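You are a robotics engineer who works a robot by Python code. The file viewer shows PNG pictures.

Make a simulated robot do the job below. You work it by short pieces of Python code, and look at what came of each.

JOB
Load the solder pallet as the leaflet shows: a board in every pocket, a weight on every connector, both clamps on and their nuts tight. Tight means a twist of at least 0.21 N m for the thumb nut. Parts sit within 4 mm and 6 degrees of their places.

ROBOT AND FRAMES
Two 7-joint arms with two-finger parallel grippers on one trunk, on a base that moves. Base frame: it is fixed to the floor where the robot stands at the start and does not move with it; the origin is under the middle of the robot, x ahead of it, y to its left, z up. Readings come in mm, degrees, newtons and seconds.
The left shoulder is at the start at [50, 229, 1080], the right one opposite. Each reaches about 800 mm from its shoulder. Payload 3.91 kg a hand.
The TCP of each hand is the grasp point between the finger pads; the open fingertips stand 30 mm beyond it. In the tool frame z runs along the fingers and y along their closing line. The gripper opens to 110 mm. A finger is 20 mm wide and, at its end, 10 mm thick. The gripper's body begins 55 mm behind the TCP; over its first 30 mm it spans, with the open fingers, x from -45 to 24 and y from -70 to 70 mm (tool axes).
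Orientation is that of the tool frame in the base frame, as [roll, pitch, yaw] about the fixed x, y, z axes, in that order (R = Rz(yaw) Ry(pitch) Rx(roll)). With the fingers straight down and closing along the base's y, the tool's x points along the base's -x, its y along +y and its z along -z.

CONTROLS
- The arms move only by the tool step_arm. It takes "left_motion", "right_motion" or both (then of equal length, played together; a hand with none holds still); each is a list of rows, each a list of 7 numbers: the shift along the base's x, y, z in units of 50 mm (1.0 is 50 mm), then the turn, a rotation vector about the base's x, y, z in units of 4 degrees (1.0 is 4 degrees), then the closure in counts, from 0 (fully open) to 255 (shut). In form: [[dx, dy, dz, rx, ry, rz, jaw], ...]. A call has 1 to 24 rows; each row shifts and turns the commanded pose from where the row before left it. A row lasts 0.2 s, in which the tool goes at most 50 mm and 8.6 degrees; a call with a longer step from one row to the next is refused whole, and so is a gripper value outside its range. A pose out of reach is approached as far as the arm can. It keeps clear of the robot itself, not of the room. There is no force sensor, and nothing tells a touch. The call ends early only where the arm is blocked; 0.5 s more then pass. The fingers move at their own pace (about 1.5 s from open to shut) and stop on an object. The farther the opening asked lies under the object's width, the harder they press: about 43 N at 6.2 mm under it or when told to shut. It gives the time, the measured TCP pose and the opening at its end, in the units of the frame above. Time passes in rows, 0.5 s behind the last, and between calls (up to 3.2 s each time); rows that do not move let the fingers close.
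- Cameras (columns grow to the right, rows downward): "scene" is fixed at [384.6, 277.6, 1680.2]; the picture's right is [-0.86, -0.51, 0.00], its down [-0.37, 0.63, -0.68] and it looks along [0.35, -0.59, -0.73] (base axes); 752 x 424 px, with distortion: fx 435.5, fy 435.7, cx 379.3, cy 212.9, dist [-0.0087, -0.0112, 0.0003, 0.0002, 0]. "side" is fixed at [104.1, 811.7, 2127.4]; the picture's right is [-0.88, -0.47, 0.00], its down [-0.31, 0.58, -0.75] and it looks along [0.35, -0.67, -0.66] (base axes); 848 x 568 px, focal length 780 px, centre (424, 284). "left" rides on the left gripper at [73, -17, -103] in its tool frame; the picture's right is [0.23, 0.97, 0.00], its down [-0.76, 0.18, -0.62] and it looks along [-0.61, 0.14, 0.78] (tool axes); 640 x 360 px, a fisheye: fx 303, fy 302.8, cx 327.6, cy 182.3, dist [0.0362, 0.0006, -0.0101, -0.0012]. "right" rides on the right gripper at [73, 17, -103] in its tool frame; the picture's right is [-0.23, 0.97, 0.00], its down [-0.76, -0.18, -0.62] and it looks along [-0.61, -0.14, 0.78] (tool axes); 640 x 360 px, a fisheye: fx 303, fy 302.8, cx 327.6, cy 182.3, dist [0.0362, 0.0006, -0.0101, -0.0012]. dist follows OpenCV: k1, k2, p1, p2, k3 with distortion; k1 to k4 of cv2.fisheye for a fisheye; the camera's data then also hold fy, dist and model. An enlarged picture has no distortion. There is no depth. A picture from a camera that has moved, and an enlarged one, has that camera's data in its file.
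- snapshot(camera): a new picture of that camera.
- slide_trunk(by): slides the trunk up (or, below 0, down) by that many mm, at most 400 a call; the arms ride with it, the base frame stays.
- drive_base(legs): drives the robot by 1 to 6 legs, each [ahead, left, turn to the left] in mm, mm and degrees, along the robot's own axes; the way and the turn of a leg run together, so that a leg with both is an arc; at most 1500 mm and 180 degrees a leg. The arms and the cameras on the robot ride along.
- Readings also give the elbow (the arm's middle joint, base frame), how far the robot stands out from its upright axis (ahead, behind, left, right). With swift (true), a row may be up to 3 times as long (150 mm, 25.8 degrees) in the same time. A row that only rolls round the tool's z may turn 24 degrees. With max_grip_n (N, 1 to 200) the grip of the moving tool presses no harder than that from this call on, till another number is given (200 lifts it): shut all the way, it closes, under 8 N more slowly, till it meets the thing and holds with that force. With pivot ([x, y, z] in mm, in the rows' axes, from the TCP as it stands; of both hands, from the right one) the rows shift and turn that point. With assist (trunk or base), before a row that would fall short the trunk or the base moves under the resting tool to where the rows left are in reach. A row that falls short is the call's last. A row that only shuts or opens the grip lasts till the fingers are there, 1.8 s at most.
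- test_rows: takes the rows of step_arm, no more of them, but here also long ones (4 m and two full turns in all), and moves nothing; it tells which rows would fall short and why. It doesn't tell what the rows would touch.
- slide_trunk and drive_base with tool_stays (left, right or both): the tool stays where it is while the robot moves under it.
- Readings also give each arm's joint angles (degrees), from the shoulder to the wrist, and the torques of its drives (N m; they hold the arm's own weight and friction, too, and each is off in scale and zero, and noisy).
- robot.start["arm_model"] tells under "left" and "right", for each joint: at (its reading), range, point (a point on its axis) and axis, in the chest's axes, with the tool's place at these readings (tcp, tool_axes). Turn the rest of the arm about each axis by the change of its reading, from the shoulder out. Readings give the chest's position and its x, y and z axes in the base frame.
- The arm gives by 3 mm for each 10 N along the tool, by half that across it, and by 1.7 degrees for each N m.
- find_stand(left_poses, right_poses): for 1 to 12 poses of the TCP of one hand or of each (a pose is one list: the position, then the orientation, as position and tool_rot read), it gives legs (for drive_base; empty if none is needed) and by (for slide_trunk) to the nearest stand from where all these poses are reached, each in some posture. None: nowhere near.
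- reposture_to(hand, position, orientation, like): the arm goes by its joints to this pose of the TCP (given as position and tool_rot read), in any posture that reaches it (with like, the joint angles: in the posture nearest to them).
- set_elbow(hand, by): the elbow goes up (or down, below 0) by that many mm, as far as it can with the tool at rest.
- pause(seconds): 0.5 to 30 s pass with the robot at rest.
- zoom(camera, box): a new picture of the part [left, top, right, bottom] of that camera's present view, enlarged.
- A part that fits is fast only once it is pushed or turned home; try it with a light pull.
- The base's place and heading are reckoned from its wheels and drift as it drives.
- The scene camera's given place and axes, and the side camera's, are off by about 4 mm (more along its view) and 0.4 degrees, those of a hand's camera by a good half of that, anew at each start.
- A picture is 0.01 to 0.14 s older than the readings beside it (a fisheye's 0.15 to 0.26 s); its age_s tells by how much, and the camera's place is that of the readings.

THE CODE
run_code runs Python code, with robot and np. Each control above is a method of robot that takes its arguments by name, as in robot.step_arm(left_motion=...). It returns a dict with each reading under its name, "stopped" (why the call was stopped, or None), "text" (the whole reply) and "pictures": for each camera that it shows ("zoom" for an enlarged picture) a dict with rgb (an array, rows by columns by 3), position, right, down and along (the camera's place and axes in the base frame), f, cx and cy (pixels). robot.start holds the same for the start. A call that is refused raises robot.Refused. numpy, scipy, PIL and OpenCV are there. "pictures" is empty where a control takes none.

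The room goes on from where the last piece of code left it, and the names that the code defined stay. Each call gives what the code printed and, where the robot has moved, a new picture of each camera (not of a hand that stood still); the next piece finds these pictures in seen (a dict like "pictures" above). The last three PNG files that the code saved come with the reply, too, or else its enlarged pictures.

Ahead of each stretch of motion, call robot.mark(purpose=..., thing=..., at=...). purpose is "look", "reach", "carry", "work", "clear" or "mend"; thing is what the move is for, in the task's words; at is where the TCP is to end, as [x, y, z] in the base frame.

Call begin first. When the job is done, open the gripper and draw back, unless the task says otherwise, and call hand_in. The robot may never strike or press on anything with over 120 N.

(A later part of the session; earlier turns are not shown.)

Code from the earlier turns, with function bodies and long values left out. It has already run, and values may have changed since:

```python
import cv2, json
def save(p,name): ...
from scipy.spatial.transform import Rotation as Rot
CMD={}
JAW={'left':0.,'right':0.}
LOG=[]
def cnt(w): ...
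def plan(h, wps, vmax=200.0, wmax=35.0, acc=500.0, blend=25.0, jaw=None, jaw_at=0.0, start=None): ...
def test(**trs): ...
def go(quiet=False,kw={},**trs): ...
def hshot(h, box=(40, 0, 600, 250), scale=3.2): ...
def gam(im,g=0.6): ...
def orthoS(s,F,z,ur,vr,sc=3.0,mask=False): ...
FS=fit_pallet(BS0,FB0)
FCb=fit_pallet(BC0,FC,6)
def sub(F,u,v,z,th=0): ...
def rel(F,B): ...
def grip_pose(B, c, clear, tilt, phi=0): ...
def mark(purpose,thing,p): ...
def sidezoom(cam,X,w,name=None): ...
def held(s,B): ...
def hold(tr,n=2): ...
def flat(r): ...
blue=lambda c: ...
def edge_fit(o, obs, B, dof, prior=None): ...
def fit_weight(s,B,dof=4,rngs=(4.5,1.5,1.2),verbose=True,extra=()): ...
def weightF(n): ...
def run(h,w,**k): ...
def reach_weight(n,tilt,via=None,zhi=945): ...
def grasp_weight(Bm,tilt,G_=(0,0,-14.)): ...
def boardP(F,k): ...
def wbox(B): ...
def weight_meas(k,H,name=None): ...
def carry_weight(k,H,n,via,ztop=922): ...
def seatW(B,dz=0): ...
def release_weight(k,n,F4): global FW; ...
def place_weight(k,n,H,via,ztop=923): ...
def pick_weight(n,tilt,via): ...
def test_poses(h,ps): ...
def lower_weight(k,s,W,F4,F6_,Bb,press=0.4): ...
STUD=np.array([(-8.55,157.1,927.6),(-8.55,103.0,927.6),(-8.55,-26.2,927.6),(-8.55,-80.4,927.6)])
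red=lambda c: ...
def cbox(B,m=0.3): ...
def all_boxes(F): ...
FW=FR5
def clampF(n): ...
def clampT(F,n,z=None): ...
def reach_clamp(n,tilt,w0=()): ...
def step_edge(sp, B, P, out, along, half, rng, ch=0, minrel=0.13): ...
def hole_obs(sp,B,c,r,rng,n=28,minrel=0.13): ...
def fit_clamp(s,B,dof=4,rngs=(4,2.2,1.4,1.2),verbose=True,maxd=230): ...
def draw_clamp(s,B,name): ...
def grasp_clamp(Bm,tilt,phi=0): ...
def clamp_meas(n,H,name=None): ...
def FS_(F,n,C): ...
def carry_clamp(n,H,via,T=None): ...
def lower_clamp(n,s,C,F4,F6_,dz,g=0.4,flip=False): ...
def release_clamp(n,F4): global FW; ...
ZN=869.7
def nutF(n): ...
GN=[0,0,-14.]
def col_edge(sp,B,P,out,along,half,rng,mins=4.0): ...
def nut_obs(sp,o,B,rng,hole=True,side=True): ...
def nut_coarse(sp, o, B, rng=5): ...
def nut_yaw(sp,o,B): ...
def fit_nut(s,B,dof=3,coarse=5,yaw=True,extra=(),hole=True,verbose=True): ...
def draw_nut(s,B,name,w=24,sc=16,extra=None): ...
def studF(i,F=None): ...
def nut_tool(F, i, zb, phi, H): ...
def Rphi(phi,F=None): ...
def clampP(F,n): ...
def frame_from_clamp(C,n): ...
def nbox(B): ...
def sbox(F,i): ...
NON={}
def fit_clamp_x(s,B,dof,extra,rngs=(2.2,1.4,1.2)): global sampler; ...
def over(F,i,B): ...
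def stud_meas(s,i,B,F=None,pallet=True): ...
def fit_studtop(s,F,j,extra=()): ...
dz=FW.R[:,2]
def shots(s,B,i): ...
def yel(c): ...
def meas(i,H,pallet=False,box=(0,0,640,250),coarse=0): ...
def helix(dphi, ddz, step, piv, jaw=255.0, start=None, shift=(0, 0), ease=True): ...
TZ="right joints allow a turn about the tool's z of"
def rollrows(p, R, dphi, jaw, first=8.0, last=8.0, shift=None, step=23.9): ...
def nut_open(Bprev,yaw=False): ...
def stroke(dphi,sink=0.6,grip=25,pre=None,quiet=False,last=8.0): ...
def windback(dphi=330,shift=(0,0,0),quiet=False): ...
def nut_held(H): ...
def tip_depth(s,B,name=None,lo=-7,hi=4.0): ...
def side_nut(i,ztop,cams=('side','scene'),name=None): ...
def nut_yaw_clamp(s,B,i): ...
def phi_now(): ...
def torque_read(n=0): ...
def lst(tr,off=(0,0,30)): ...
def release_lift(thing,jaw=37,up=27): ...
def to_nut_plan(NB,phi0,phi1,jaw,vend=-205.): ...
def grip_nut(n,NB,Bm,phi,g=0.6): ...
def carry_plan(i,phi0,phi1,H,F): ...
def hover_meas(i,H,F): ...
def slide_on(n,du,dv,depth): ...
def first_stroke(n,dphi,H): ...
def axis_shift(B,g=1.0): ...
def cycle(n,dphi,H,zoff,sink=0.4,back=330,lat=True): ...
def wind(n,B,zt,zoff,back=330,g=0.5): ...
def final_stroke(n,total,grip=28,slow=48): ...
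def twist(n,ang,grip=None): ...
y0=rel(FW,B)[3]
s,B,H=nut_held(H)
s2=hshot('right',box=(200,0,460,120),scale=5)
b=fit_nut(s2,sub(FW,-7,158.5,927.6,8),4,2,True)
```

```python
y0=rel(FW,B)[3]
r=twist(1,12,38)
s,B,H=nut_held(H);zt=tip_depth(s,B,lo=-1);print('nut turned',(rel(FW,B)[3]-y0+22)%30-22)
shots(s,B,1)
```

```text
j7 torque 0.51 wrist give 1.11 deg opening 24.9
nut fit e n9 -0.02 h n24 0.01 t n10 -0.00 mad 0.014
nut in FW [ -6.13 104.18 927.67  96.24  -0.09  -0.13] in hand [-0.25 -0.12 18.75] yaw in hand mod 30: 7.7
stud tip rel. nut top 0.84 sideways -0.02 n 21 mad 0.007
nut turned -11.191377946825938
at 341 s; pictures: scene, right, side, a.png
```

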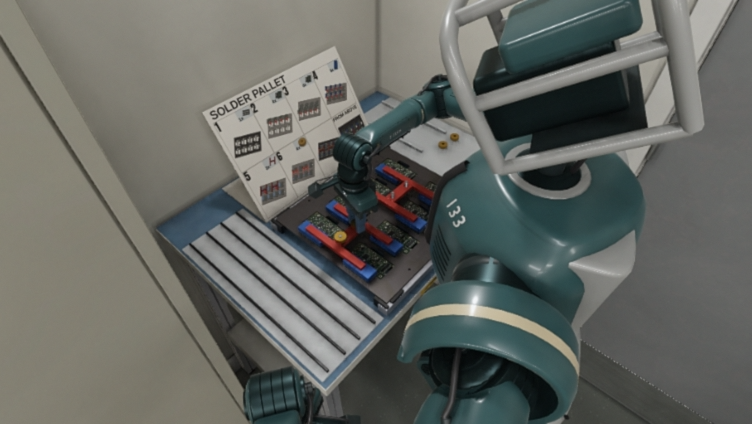

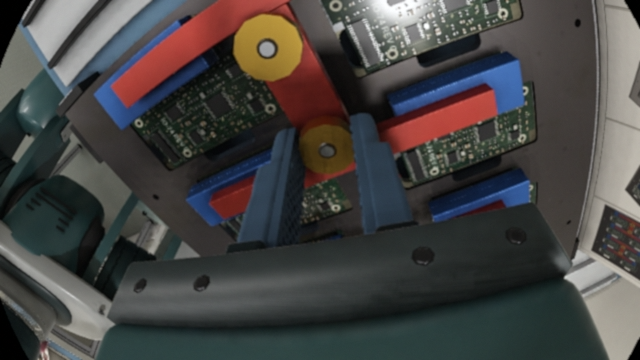

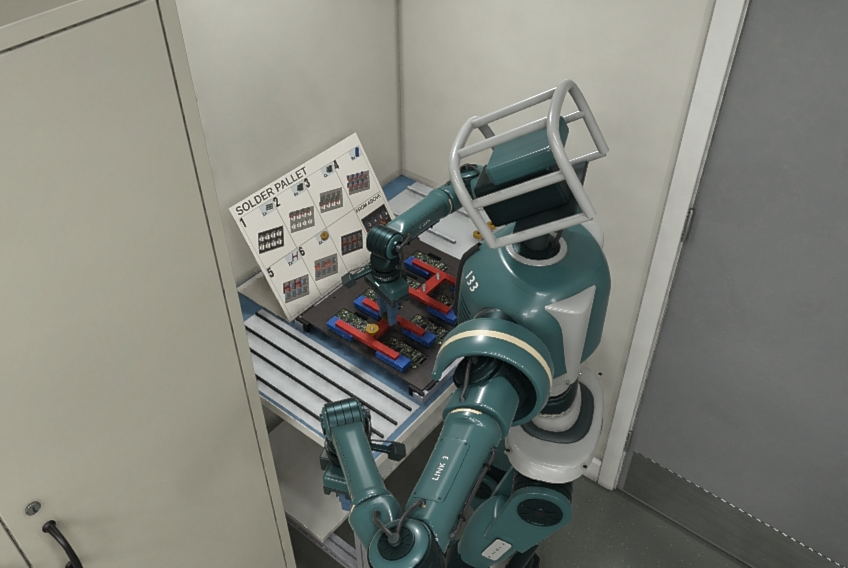

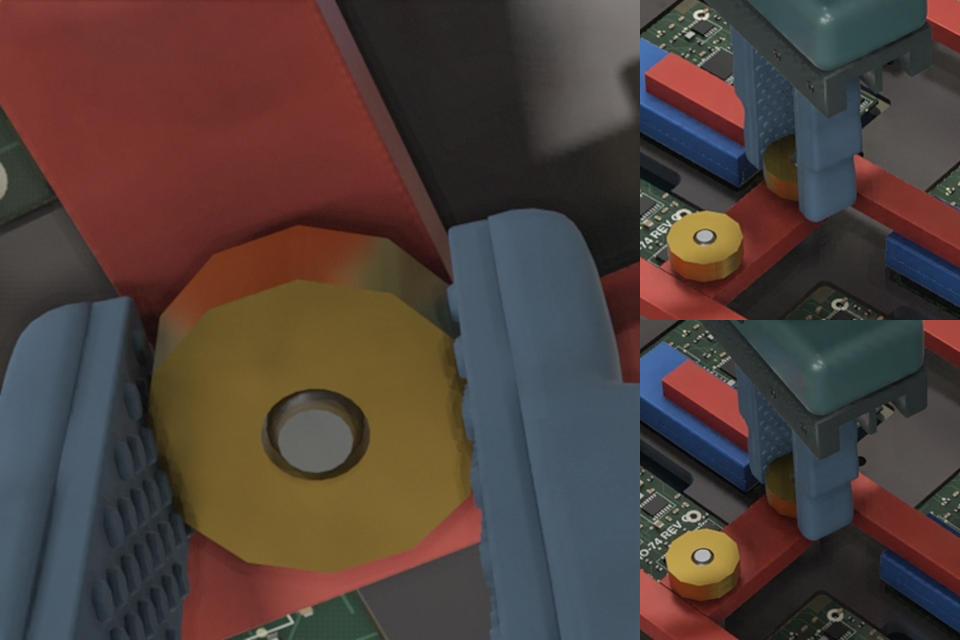

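```python
NON[1]=926.78;ZT={0:0.75,1:0.84};print(phi_now(),FW.l(CMD['right'][0]))
def hop_to(i,c,phi,zc,thing):
    p0,R0=CMD['right'];l0=FW.l(p0);R=Rphi(phi);j=cnt(36)
    tr=[(p0,R0,j)]+plan('right',[(FW.w(l0+[0,0,24]),R0),(FW.w([c[0],c[1],zc+24]),R),(FW.w([c[0],c[1],zc+6]),R)],vmax=120,acc=400,blend=9,jaw=j)
    tr+=plan('right',[(FW.w([c[0],c[1],zc]),R)],vmax=25,acc=150,start=tr[-1][:2],jaw=j)
    return hold(tr,1)
tr=hop_to(0,(-6.4,158.2),-105.2,946.6,'');lst(tr);t=test(right=tr);print(t)
```

```text
-106.99999999999979 [ -5.92 104.46 946.42]
[ -6 104 916] -107 | [ -6 104 923] -107 | [ -6 108 939] -107 | [ -6 128 941] -106 | [ -6 150 941] -105 | [ -6 158 929] -105 | [ -6 158 923] -105 | [ -6 158 921] -105 | [ -6 158 918] -105 | [ -6 158 917] -105 | [ -6 158 917] -105 | 
 11 max turn/row 0.74
every row is in reach
at 341 s; pictures: scene, side
```

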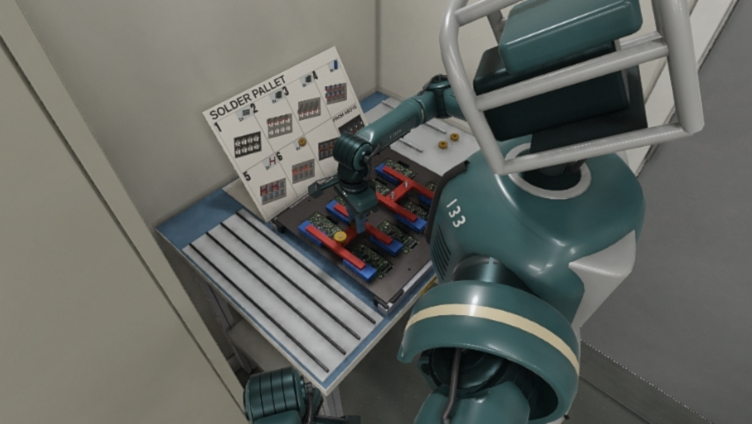

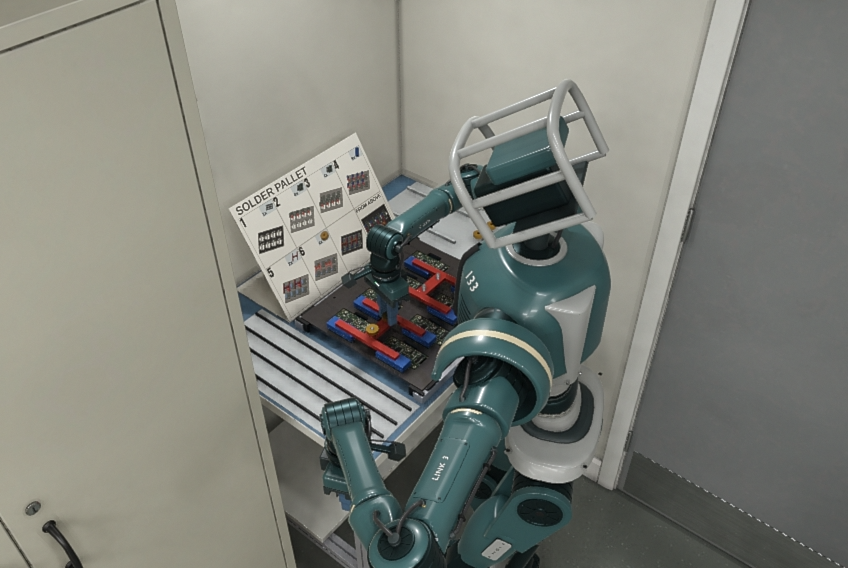

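```python
mark('reach','thumb nut 1, to check that it is still tight',tr[-1][0])
r=go(right=tr);torque_read()
s,B,H=nut_open(sub(FW,-6.4,158.2,927.8,8),True);zt=tip_depth(s,B,lo=-1);shots(s,B,0)
```

```text
right t=343.9 tcp [ -8.87 157.81 947.71] err [-2.47 -0.39  1.11] [-0.12 -0.07  0.01] w 36.1 elbow [   2.93 -141.2  1111.41] q [59.9, 37.6, -74.0, 115.8, -112.6, 97.1, 20.7] chest z 1229.5
j7 torque 0.09 wrist give 0.01 deg opening 36.1
nut fit e n21 -0.00 h n23 0.01 t n15 -0.01 mad 0.015
nut in FW [ -6.11 158.66 926.47   9.02   0.     0.  ] in hand [ 0.56  0.2  20.13] yaw in hand mod 30: 5.8
stud tip rel. nut top 0.73 sideways -0.01 n 21 mad 0.012
at 344 s; pictures: scene, right, side, a.png
```

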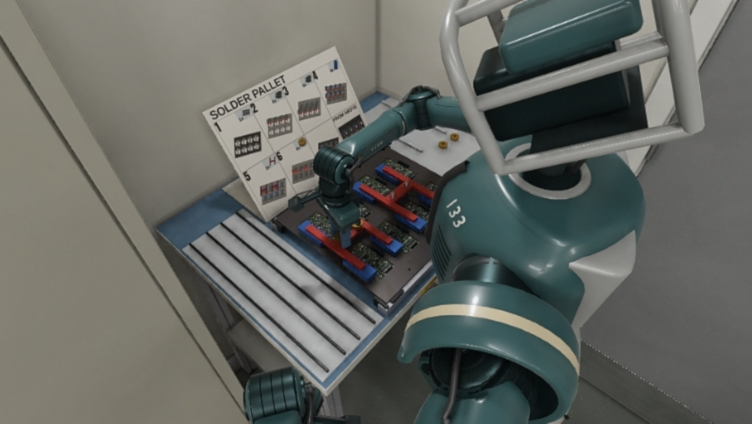

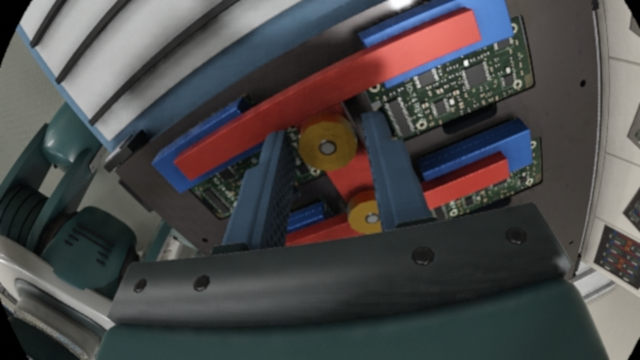

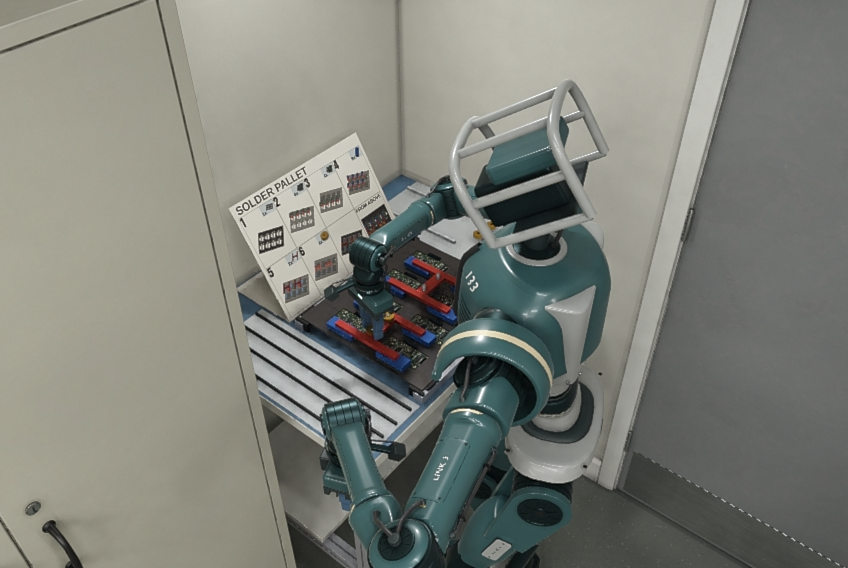

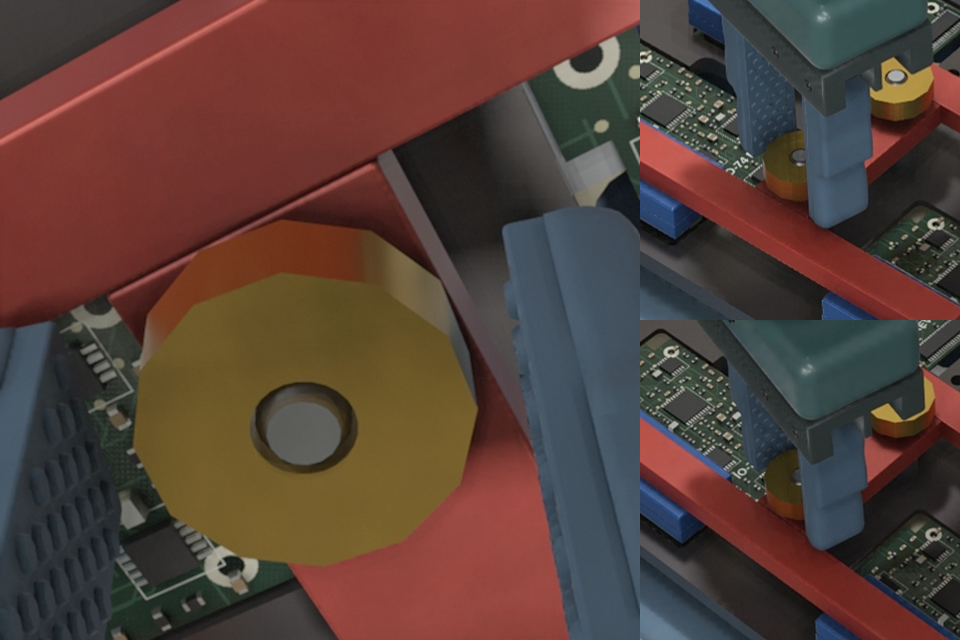

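```python
y0=rel(FW,B)[3]
p0,R0=CMD['right'];p1=p0+FW.R@np.array([0.2,0.3,-1.3])
tr=hold([(p1,R0,JAW['right']),(p1,R0,255.),(p1,Rot.from_rotvec(dz*np.radians(-3)).as_matrix()@R0,255.)],1)
mark('work','check that thumb nut 1 is tight',p1)
r=go(right=tr,kw={'max_grip_n':34});torque_read()
s,B,H=nut_held((H[0],np.array([0.3,0,19.0])));zt=tip_depth(s,B,lo=-1);print('nut turned',(rel(FW,B)[3]-y0+22)%30-22);shots(s,B,0)
```

```text
right t=345.4 tcp [ -7.81 158.72 945.61] err [-1.61  0.22  0.31] [-0.19  0.06  1.61] w 25.5 elbow [  -0.63 -142.87 1107.11] q [59.7, 37.4, -74.0, 115.5, -112.8, 97.2, 22.0] chest z 1229.5
j7 torque 0.7 wrist give 1.61 deg opening 25.5
nut fit e n10 -0.01 h n23 0.01 t n11 0.00 mad 0.016
nut in FW [ -6.34 158.46 927.28   8.46   0.03  -0.1 ] in hand [-0.01 -0.11 18.02] yaw in hand mod 30: 4.9
stud tip rel. nut top 0.75 sideways -0.02 n 21 mad 0.012
nut turned -0.5620171373476204
at 345 s; pictures: scene, right, side, a.png
```

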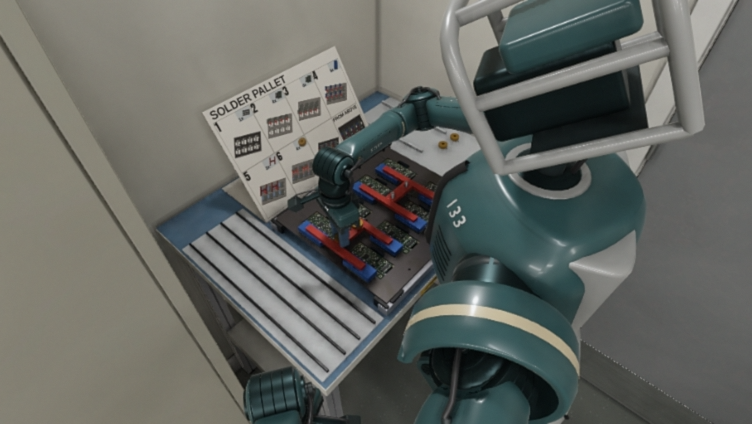

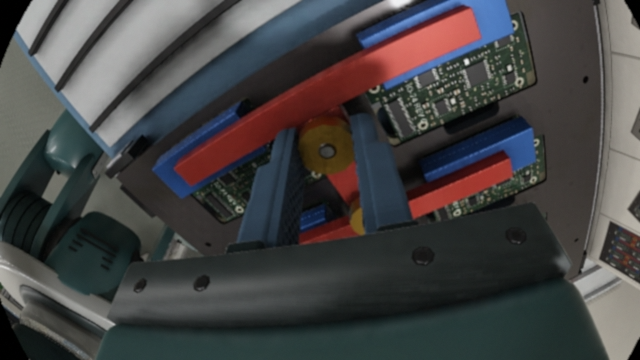

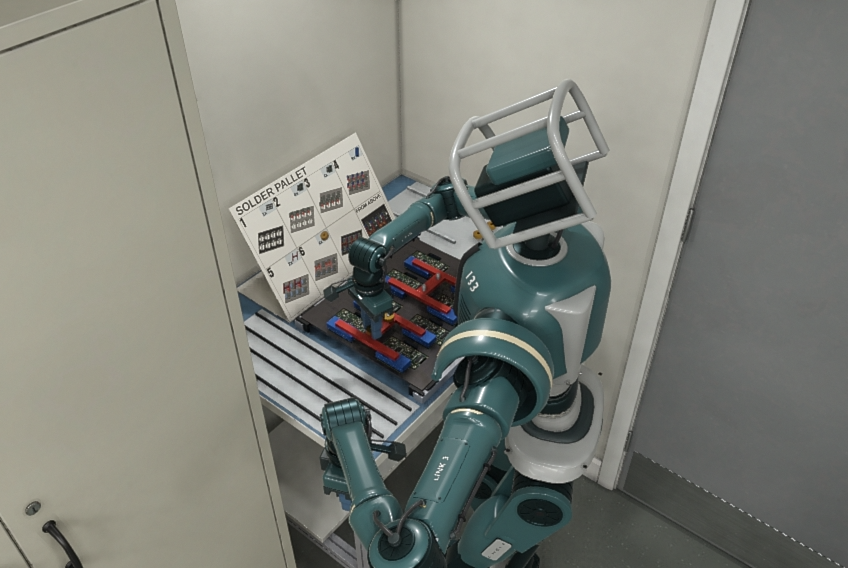

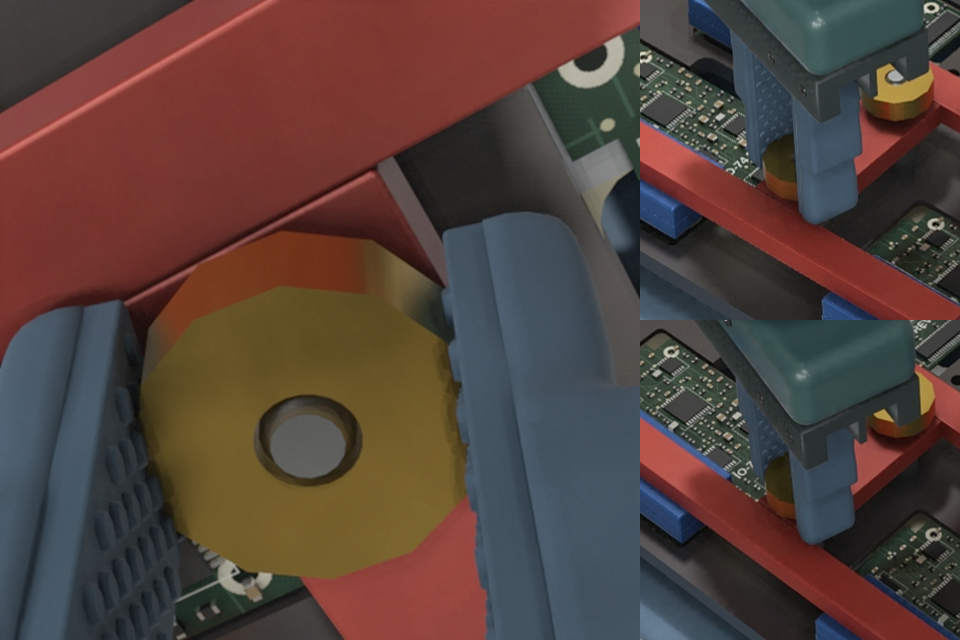

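```python
ph0=phi_now();print(ph0)
NB=sub(FW,50.2,-328.8,ZN,0)
r=release_lift('thumb nut 1')
tr,tr2,pg=to_nut_plan(NB,ph0,-67.5,cnt(37),vend=-215.);lst(tr)
t=test(right=tr);print(t)
if 'every row' in t and len(tr)<=24:
    mark('reach','thumb nut 3',pg)
    if len(tr+tr2)<=24: r=go(right=tr+tr2)
    else: go(right=tr,quiet=True);r=go(right=tr2)
    s=hshot('right',box=(200,0,460,250),scale=5)
    B=fit_nut(s,NB,4);print(rel(FW,B));draw_nut(s,B,'a.png')
    try: b=fit_nut(s,sub(FW,46,-385,ZN),4);print(rel(FW,b))
    except Exception as e: print('nut 4 not fitted',e)
```

```text
-108.20000000000002
[ -5 148 943] -107 | [ -1 116 945] -104 | [  4  73 947] -99 | [  9  30 949] -95 | [ 15 -14 951] -90 | [ 20 -57 952] -86 | [  25 -100  951] -81 | [  30 -143  950] -77 | [  35 -187  949] -72 | [  40 -229  943] -69 | [  44 -270  929] -68 | [  48 -311  915] -68 | [  50 -329  895] -68 | [  50 -329  885] -68 | 
 14 max turn/row 4.52
every row is in reach
right t=350.6 tcp [  46.97 -329.66  903.51] err [-3.23 -0.86 -1.19] [-0.11 -0.26  0.21] w 37.3 elbow [-194.36 -361.87 1268.31] q [47.8, 104.1, -84.3, 96.4, -83.2, 53.6, -100.0] chest z 1228.1
nut fit e n21 -0.00 h n24 0.02 t n15 -0.01 mad 0.011
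[  51.42 -329.28  870.8    -0.15    0.      0.  ]
nut fit e n12 -0.02 h n24 0.00 t n12 0.01 mad 0.015
[  46.81 -383.56  870.48    2.86    0.      0.  ]
at 351 s; pictures: scene, right, side, a.png
```

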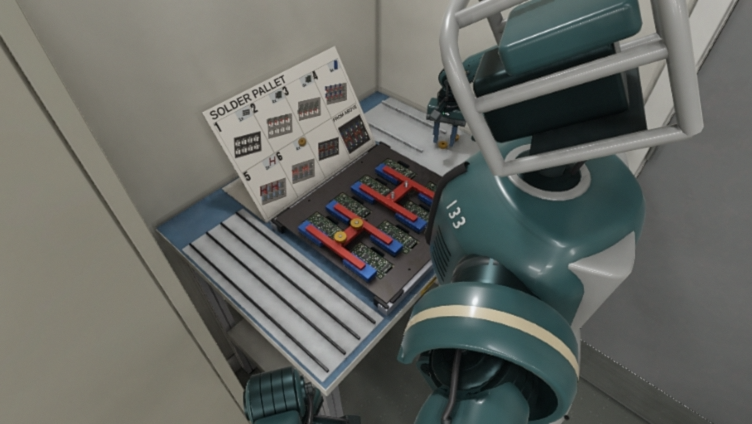

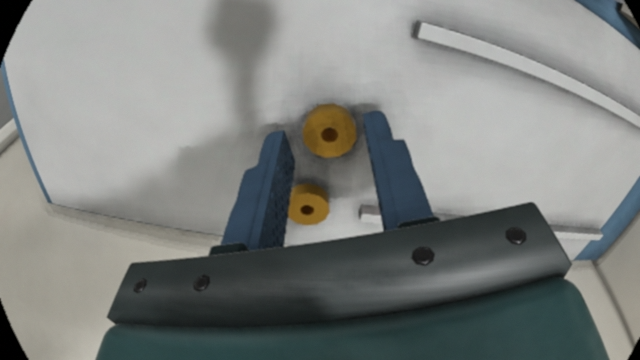

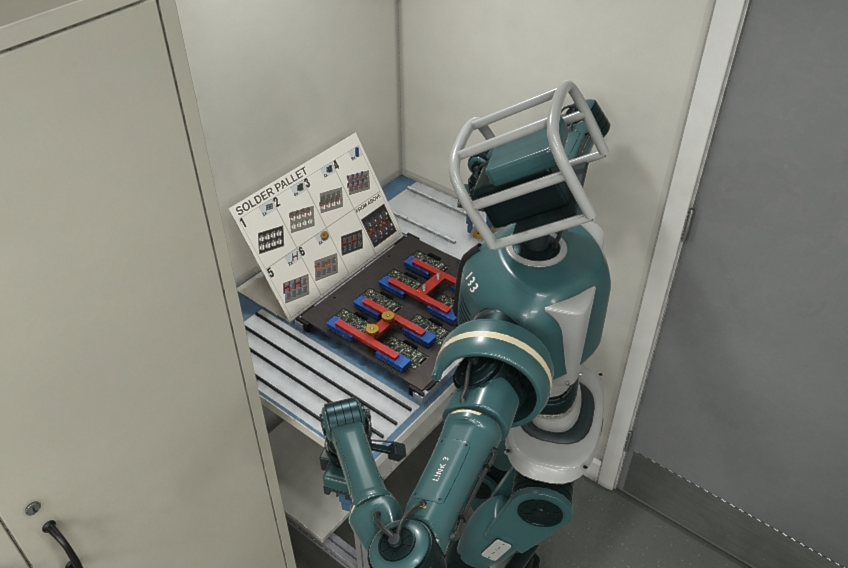

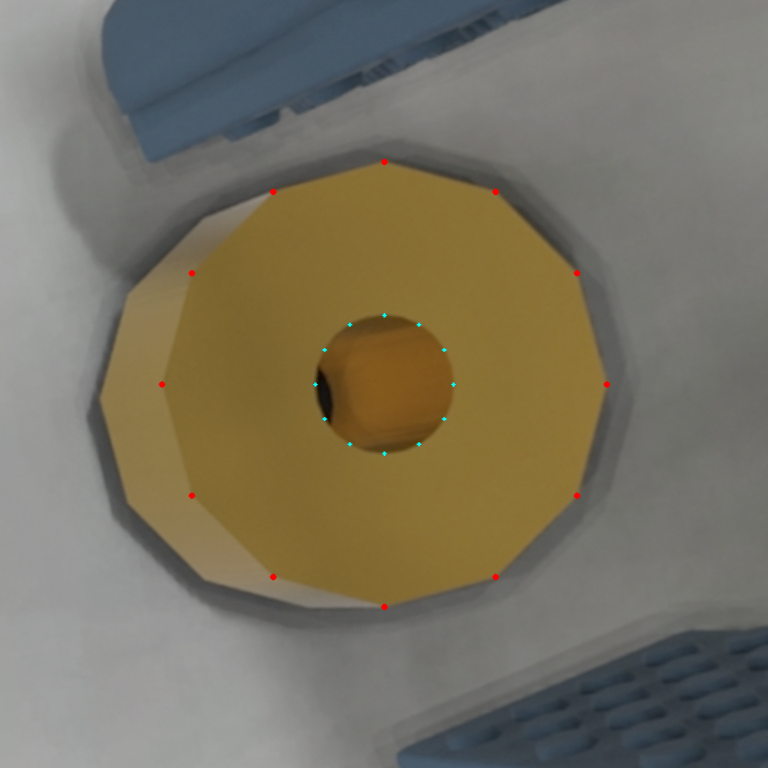

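```python
def grip_nut(n,NB,Bm,phi,g=0.8):
    e0=rel(FW,NB);e1=rel(FW,Bm);c=e0+(e1-e0)*g;T=sub(FW,c[0],c[1],c[2],e1[3])
    p,R=grip_pose(T,GN,2.9,0,phi)
    mark('reach','thumb nut %d'%(n+1),p)
    tr=hold(plan('right',[(p,R)],vmax=50,acc=200),1)+[(p,R,255.)]
    r=go(right=tr,kw={'max_grip_n':25})
    s=hshot('right',box=(200,0,460,250),scale=5)
    B=fit_nut(s,T,4,2.5,True);H=held(s,B);print(rel(FW,B),'in hand',H[1],'yaw in hand',np.degrees(np.arctan2(H[0][1,0],H[0][0,0]))%30)
    draw_nut(s,B,'a.png');return s,B,H
s,B,H=grip_nut(2,NB,B,-67.5)
FN=sub(FW,2.0,1.3,0.4)
for ph in (55,62,70):
    tr,tr2=carry_plan(2,phi_now(),ph,H,FN);print(ph,len(tr),test(right=tr))
lst(tr,H[1]+[0,0,14])
```

```text
right t=352.6 tcp [  49.68 -329.48  889.31] err [-1.5  -0.29 -0.17] [-0.15 -0.17  0.36] w 25.4 elbow [-188.93 -358.75 1262.21] q [46.8, 102.2, -85.5, 94.8, -83.4, 51.6, -99.9] chest z 1228.1
nut fit e n9 0.00 h n24 0.02 t n10 -0.01 mad 0.018
[  51.56 -330.13  871.09    0.36    0.      0.  ] in hand [-0.94 -0.08 18.39] yaw in hand 22.356849959178533
55 20 every row is in reach
62 21 every row is in reach
70 22 every row is in reach
[  51 -330  866] -68 | [  51 -326  892] -68 | [  45 -296  916] -65 | [  38 -261  937] -62 | [  33 -234  951] -57 | [  31 -220  952] -49 | [  28 -207  953] -41 | [  26 -193  953] -33 | [  23 -180  954] -25 | [  21 -167  955] -16 | [  18 -153  956] -8 | [  16 -140  956] -0 | [  13 -127  957] 8 | [  11 -114  956] 16 | [   8 -100  955] 24 | [  6 -87 954] 32 | [  3 -74 953] 40 | [  0 -60 952] 48 | [ -2 -47 951] 56 | [ -5 -34 950] 64 | [ -6 -25 948] 70 | [ -7 -25 940] 70 | 
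 22 max turn/row 8.10
at 353 s; pictures: scene, right, side, a.png
```

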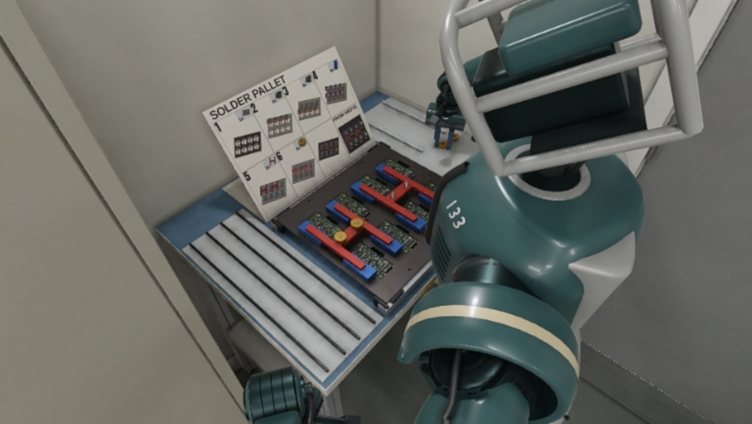

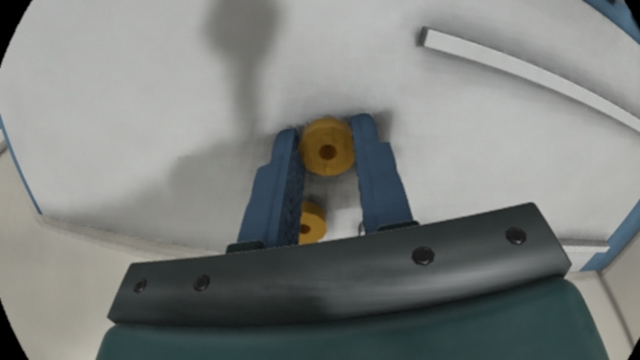

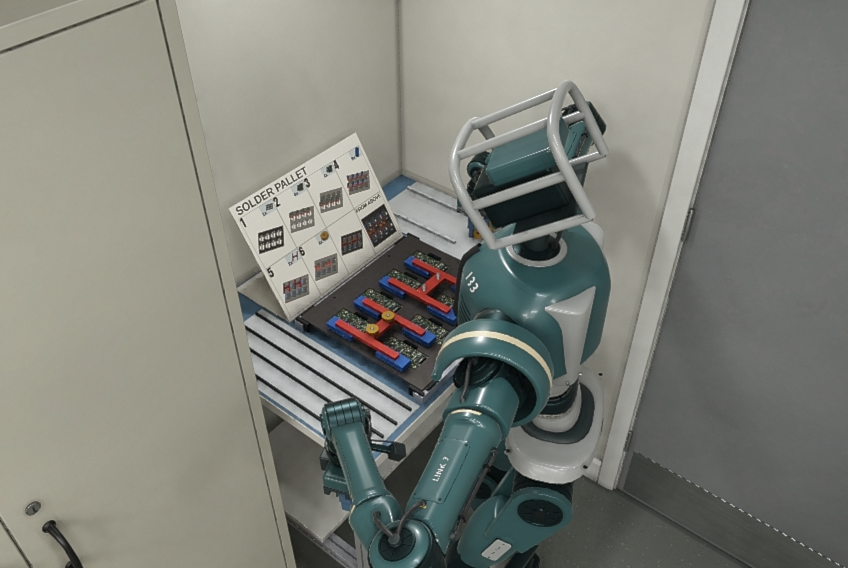

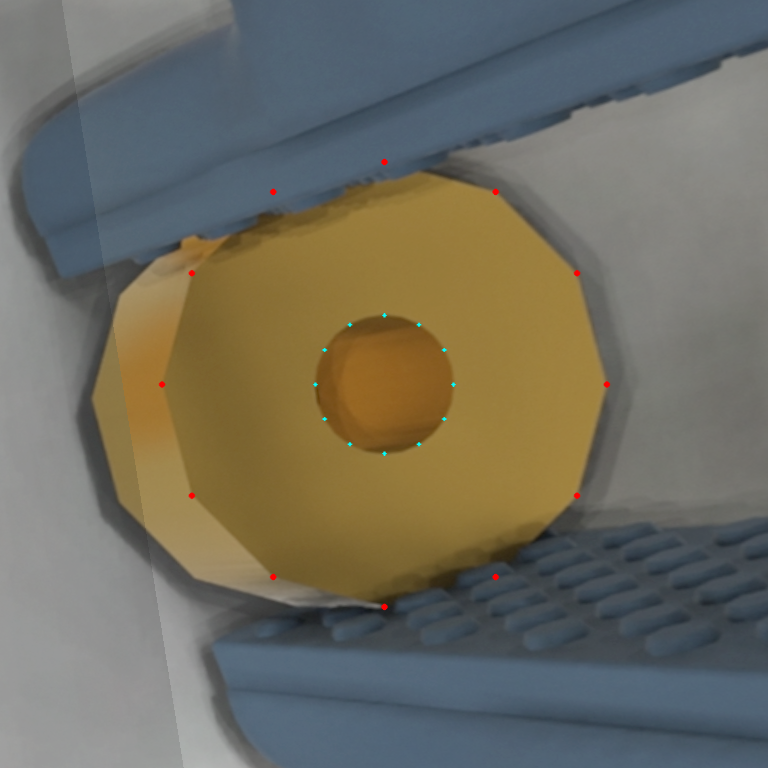

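```python
tr,tr2=carry_plan(2,phi_now(),58,H,FN)
t=test(right=tr);print(t)
if 'every row' in t and len(tr)<=24:
    mark('carry','thumb nut 3 onto its stud',tr2[-1][0])
    go(right=tr,quiet=True);r=go(right=tr2);print(r[TZ])
    s,B,M=hover_meas(2,H,FN)
    for k in M:
        d=fit_studtop(s,M[k],3)
        if d is not None: print(k,over(M[k],2,B)[:2]-d)
    shots(s,B,2)
```

```text
every row is in reach
right t=358.1 tcp [ -9.56 -26.69 963.21] err [-2.44 -1.03 -0.18] [0.41 0.1  0.11] w 25.2 elbow [ -91.21 -311.5  1187.91] q [56.0, 77.8, -71.0, 133.7, -104.8, 84.1, -160.6] chest z 1226.6
[330.0, -10.0]
nut fit e n9 -0.00 h n24 -0.01 t n9 -0.00 mad 0.010
nut in hand [-0.85 -0.08 18.29] change [-0.04  0.09  0.1   0.18 -0.    0.  ]
clamp fit L-1/0 n4 -0.36 L+1/0 n3 -0.14 c+1/0 n7 -0.04 o-1/0 n11 0.05 o+1/0 n23 0.02 mad 0.059
clamp fit L-1/0 n4 -0.35 L+1/0 n3 0.02 c+1/0 n7 -0.13 o-1/0 n11 0.02 o+1/0 n23 -0.02 mad 0.028
pallet fit n 39 (u 23, v 16) inl 39 mad 0.037 centre [ 759.92 -370.03  879.04] yaw -10.23 tilt [-0.1  -0.14]
c4 nut over stud (u,v,gap,tilts) [-0.22 -0.16  1.84  0.04  0.01] stud in FW [ -6.41 -24.7  929.27]
c6 nut over stud (u,v,gap,tilts) [-0.37  0.07  1.73 -0.22  0.09] stud in FW [ -6.29 -24.87 929.37]
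p4 nut over stud (u,v,gap,tilts) [-0.2  -0.13  2.45  0.04  0.01] stud in FW [ -6.44 -24.73 928.65]
p6 nut over stud (u,v,gap,tilts) [-0.33 -0.33  2.47  0.1  -0.15] stud in FW [ -6.33 -24.58 928.63]
stud 3 top: n 24 r 2.96 mad 0.011 offset in F [-0.08 -0.23]
c4 [-0.14  0.07]
stud 3 top: n 24 r 2.97 mad 0.012 offset in F [-0.21 -0.07]
c6 [-0.17  0.14]
stud 3 top: n 24 r 2.97 mad 0.011 offset in F [ 0.13 -0.2 ]
p4 [-0.33  0.07]
stud 3 top: n 24 r 2.97 mad 0.011 offset in F [-0.01 -0.36]
p6 [-0.32  0.03]
at 358 s; pictures: scene, right, side, a.png
```

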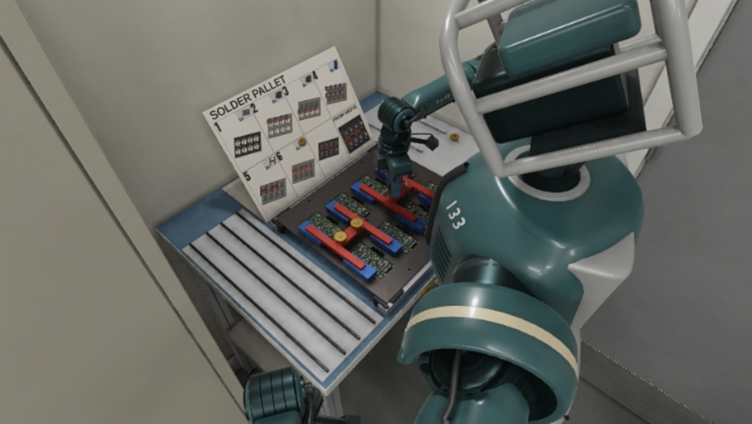

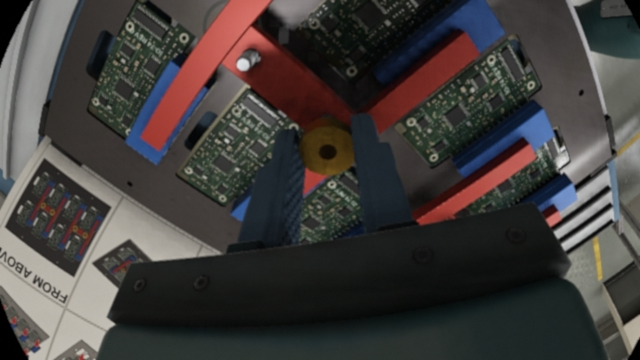

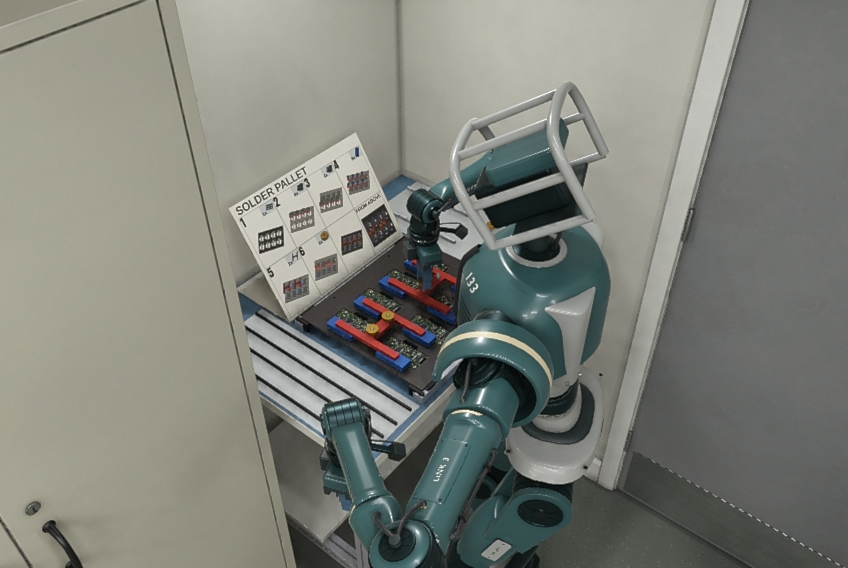

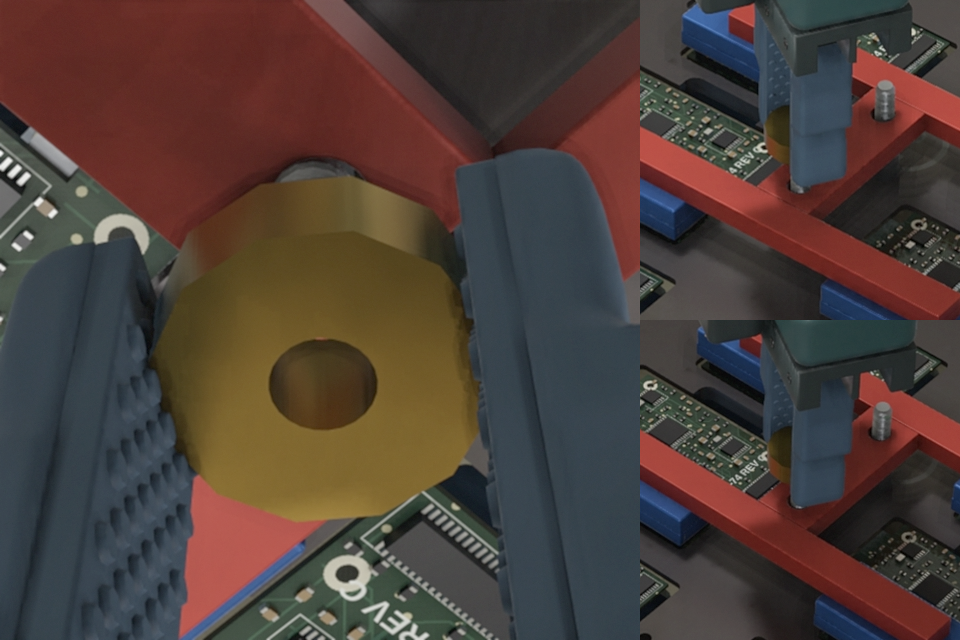

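```python
H=held(s,B)
r=slide_on(2,0.1,-0.2,12.6)
s,B,H=nut_held(H);zt=tip_depth(s,B);shots(s,B,2)
print(test(right=helix(-315,0.9,22,H[1])))
```

```text
right t=359.6 tcp [ -6.94 -27.13 951.21] err [ 0.08 -1.27  0.42] [0.41 0.1  0.11] w 25.2 elbow [ -91.83 -315.37 1186.71] q [54.5, 77.4, -72.0, 132.9, -106.8, 82.6, -160.7] chest z 1226.6
[6.76, 3.98, 4.28, 1.89, 0.06, -0.27, 0.08]
nut fit e n9 -0.01 h n24 0.00 t n9 0.00 mad 0.007
nut in FW [ -6.41 -25.01 932.3  125.56  -0.06  -0.03] in hand [-0.97 -0.12 18.49] yaw in hand mod 30: 22.5
stud tip rel. nut top -6.60 sideways -0.03 n 19 mad 0.071
every row is in reach
at 360 s; pictures: scene, right, side, a.png
```

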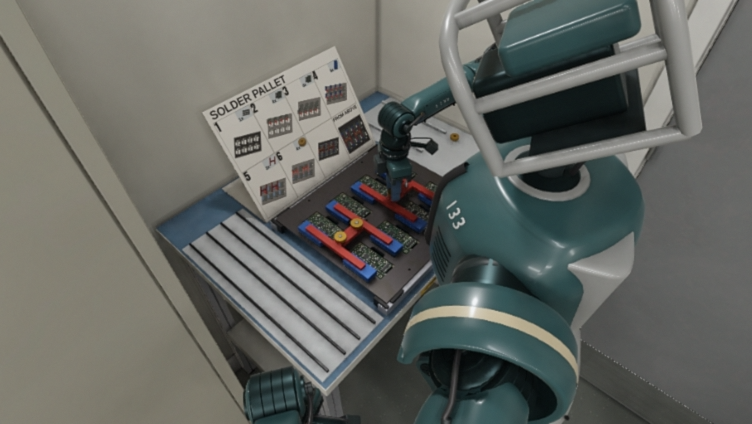

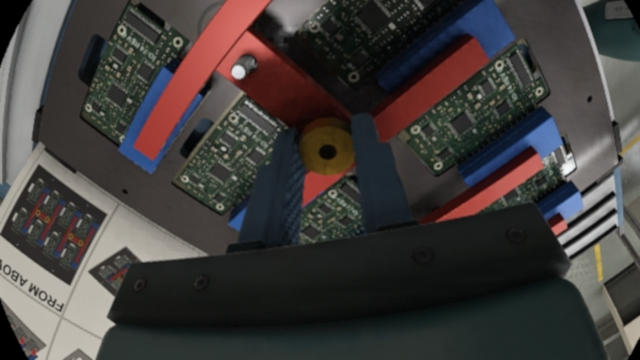

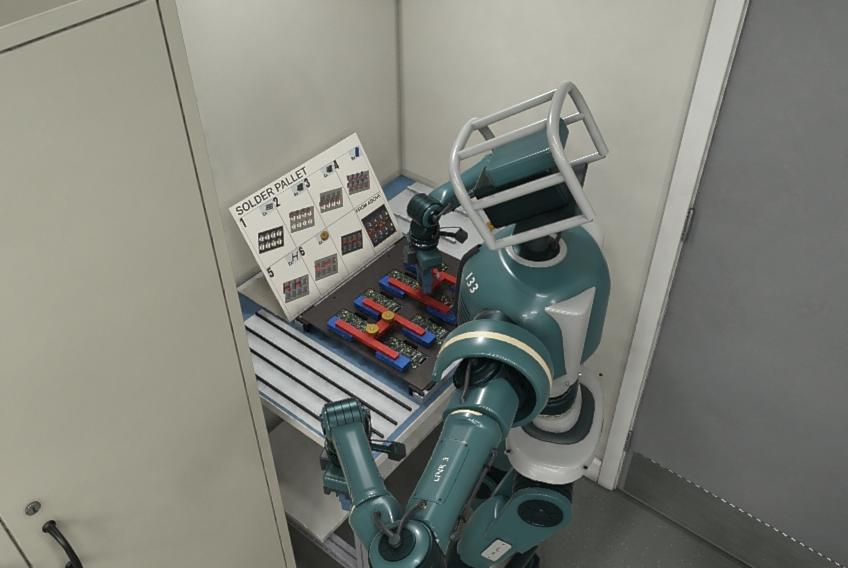

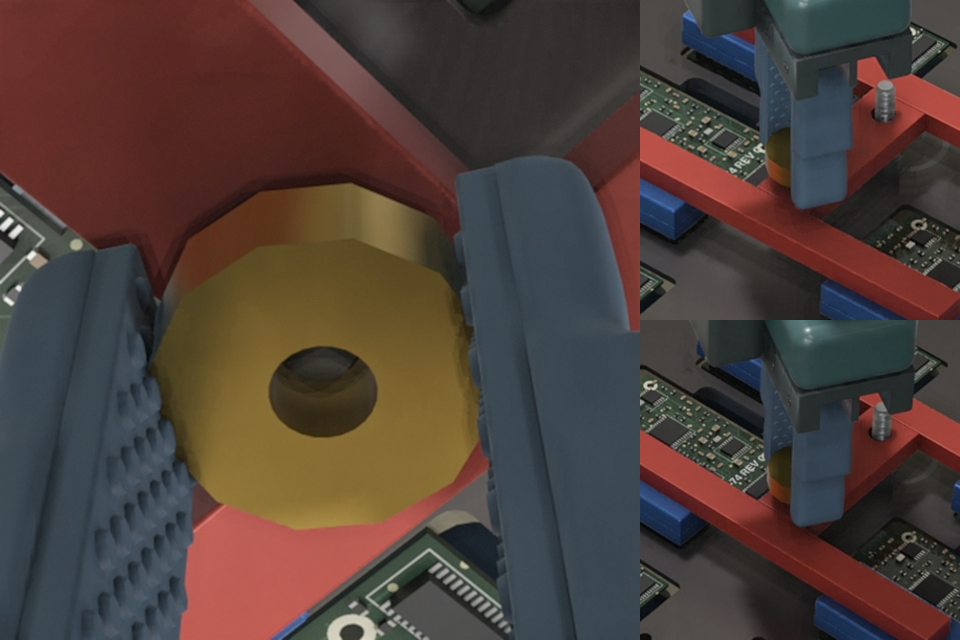

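```python
s2=hshot('right',box=(0,0,640,250),scale=4);B2=fit_nut(s2,B,4,0,False)
M=stud_meas(s2,2,B2,FN)
for k in M:
    d=fit_studtop(s2,M[k],3)
ims=[]
for z in (-6.6,-5.5,-4.3):
    i2=gam(orthoS(s,B,z,(-8,8),(-8,8),26),0.5).copy();cv2.circle(i2,(208,208),77,(255,0,0),1,16);cv2.circle(i2,(208,208),104,(0,255,0),1,16);ims.append(i2)
save(np.hstack(ims),'a.png')
for i in (2,3):
    for cam,F_ in (('side',FS),('scene',FCb)):
        z=sidezoom(cam,[STUD[i][0],STUD[i][1],925],141 if cam=='side' else 125)
        if i==3:
            try: fit_studtop_=None;im=gam(orthoS(z,F_,927.6,(-8.55-12,-8.55+12),(STUD[3][1]-12,STUD[3][1]+12),16),0.8).copy();cv2.circle(im,(192,192),48,(255,0,0),1,16);ims.append(im)
            except Exception as e: print(e)
save(np.hstack(ims[3:]),'b.png')
print([ (round(l['time_s'],1),l['right_joint torques']) for l in LOG[-3:]])
```

```text
nut fit e n9 0.00 h n24 -0.01 t n10 0.01 mad 0.010
clamp fit L-1/0 n5 -0.27 L+1/0 n3 -0.09 c+1/0 n4 -0.06 o-1/0 n13 0.04 o+1/0 n23 0.02 mad 0.045
clamp fit L-1/0 n5 -0.25 L+1/0 n3 0.01 c+1/0 n4 -0.14 o-1/0 n13 0.00 o+1/0 n23 -0.01 mad 0.022
pallet fit n 34 (u 22, v 12) inl 32 mad 0.042 centre [ 760.03 -369.85  876.79] yaw -10.34 tilt [-0.05 -0.23]
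c4 nut over stud (u,v,gap,tilts) [-0.13 -0.46 -8.76 -0.06 -0.03] stud in FW [ -6.28 -24.54 927.05]
c6 nut over stud (u,v,gap,tilts) [-0.23 -0.32 -8.84 -0.25  0.04] stud in FW [ -6.18 -24.66 927.12]
p4 nut over stud (u,v,gap,tilts) [-0.07 -0.35 -8.18 -0.06 -0.03] stud in FW [ -6.34 -24.65 926.47]
p6 nut over stud (u,v,gap,tilts) [-0.05 -0.74 -8.13  0.09 -0.2 ] stud in FW [ -6.35 -24.29 926.41]
stud 3 top: n 24 r 2.97 mad 0.015 offset in F [-0.23 -0.2 ]
stud 3 top: n 24 r 2.97 mad 0.015 offset in F [-0.31 -0.07]
stud 3 top: n 24 r 2.98 mad 0.015 offset in F [ 0.04 -0.08]
stud 3 top: n 24 r 2.98 mad 0.014 offset in F [ 0.   -0.44]
[(357.0, [6.45, 4.73, 4.63, 1.63, -0.08, -0.13, 0.13]), (358.1, [6.73, 4.38, 4.54, 1.87, 0.02, -0.01, 0.1]), (359.6, [6.76, 3.98, 4.28, 1.89, 0.06, -0.27, 0.08])]
at 360 s; pictures: a.png, b.png
```

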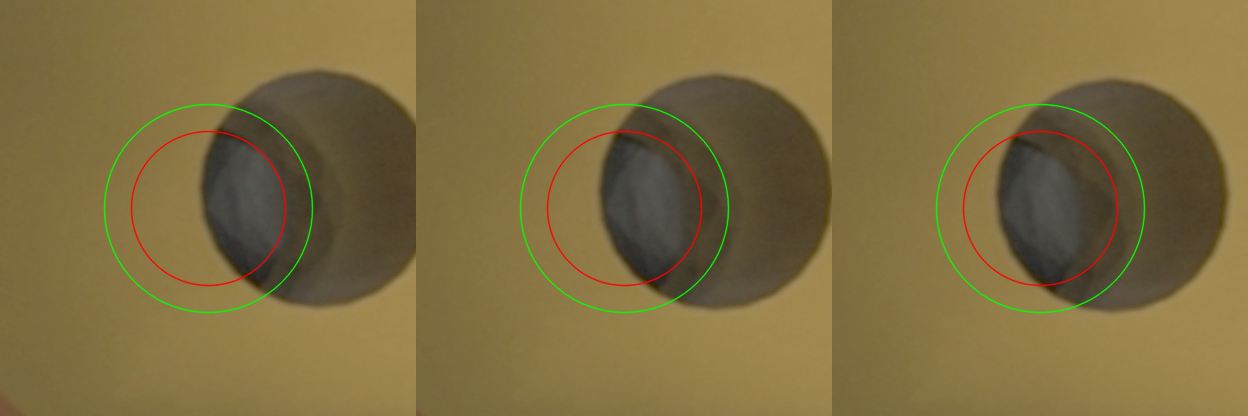

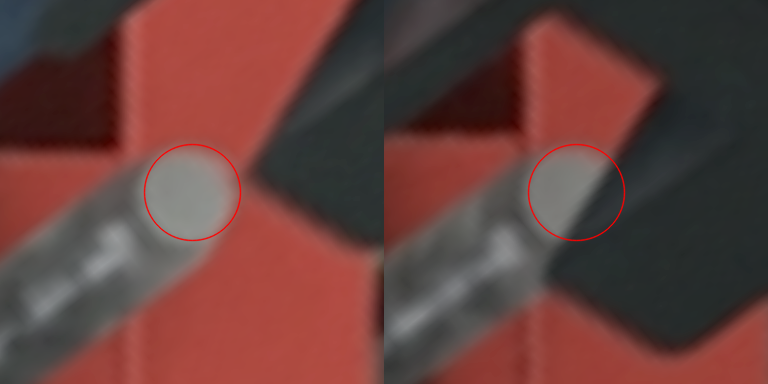

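```python
p0,R0=CMD['right'];tr=[(p0-1.1*dz,R0,255.),(p0-2.1*dz,R0,255.)]
tr+=helix(-315,0.9,22,H[1],start=tr[-1][:2]);t=test(right=tr);print(len(tr),t)
if 'every row' in t:
    mark('work','screw thumb nut 3 down',tr[-1][0]);r=go(right=tr,kw={'swift':True});print(r[TZ],r['right_joint torques']);torque_read()
    s,B,H=nut_held(H);zt=tip_depth(s,B);shots(s,B,2)
```

```text
18 every row is in reach
right t=363.6 tcp [ -7.08 -27.46 951.01] err [-0.77 -1.39  3.22] [-0.05  0.19  0.71] w 25.2 elbow [ -96.71 -313.11 1163.31] q [37.8, 74.8, -54.1, 132.2, -108.9, 87.1, 152.2] chest z 1228.6
[20.0, -320.0] [5.04, 5.35, 3.75, 1.12, -0.39, -0.89, 0.14]
j7 torque 0.14 wrist give 0.71 deg opening 25.2
nut fit e n9 0.01 h n24 -0.00 t n10 -0.01 mad 0.009
nut in FW [ -6.44 -25.27 929.52 171.13  -0.24   0.11] in hand [-0.8  -0.08 18.27] yaw in hand mod 30: 22.6
stud tip rel. nut top -3.26 sideways -0.01 n 21 mad 0.013
at 364 s; pictures: scene, right, side, a.png
```

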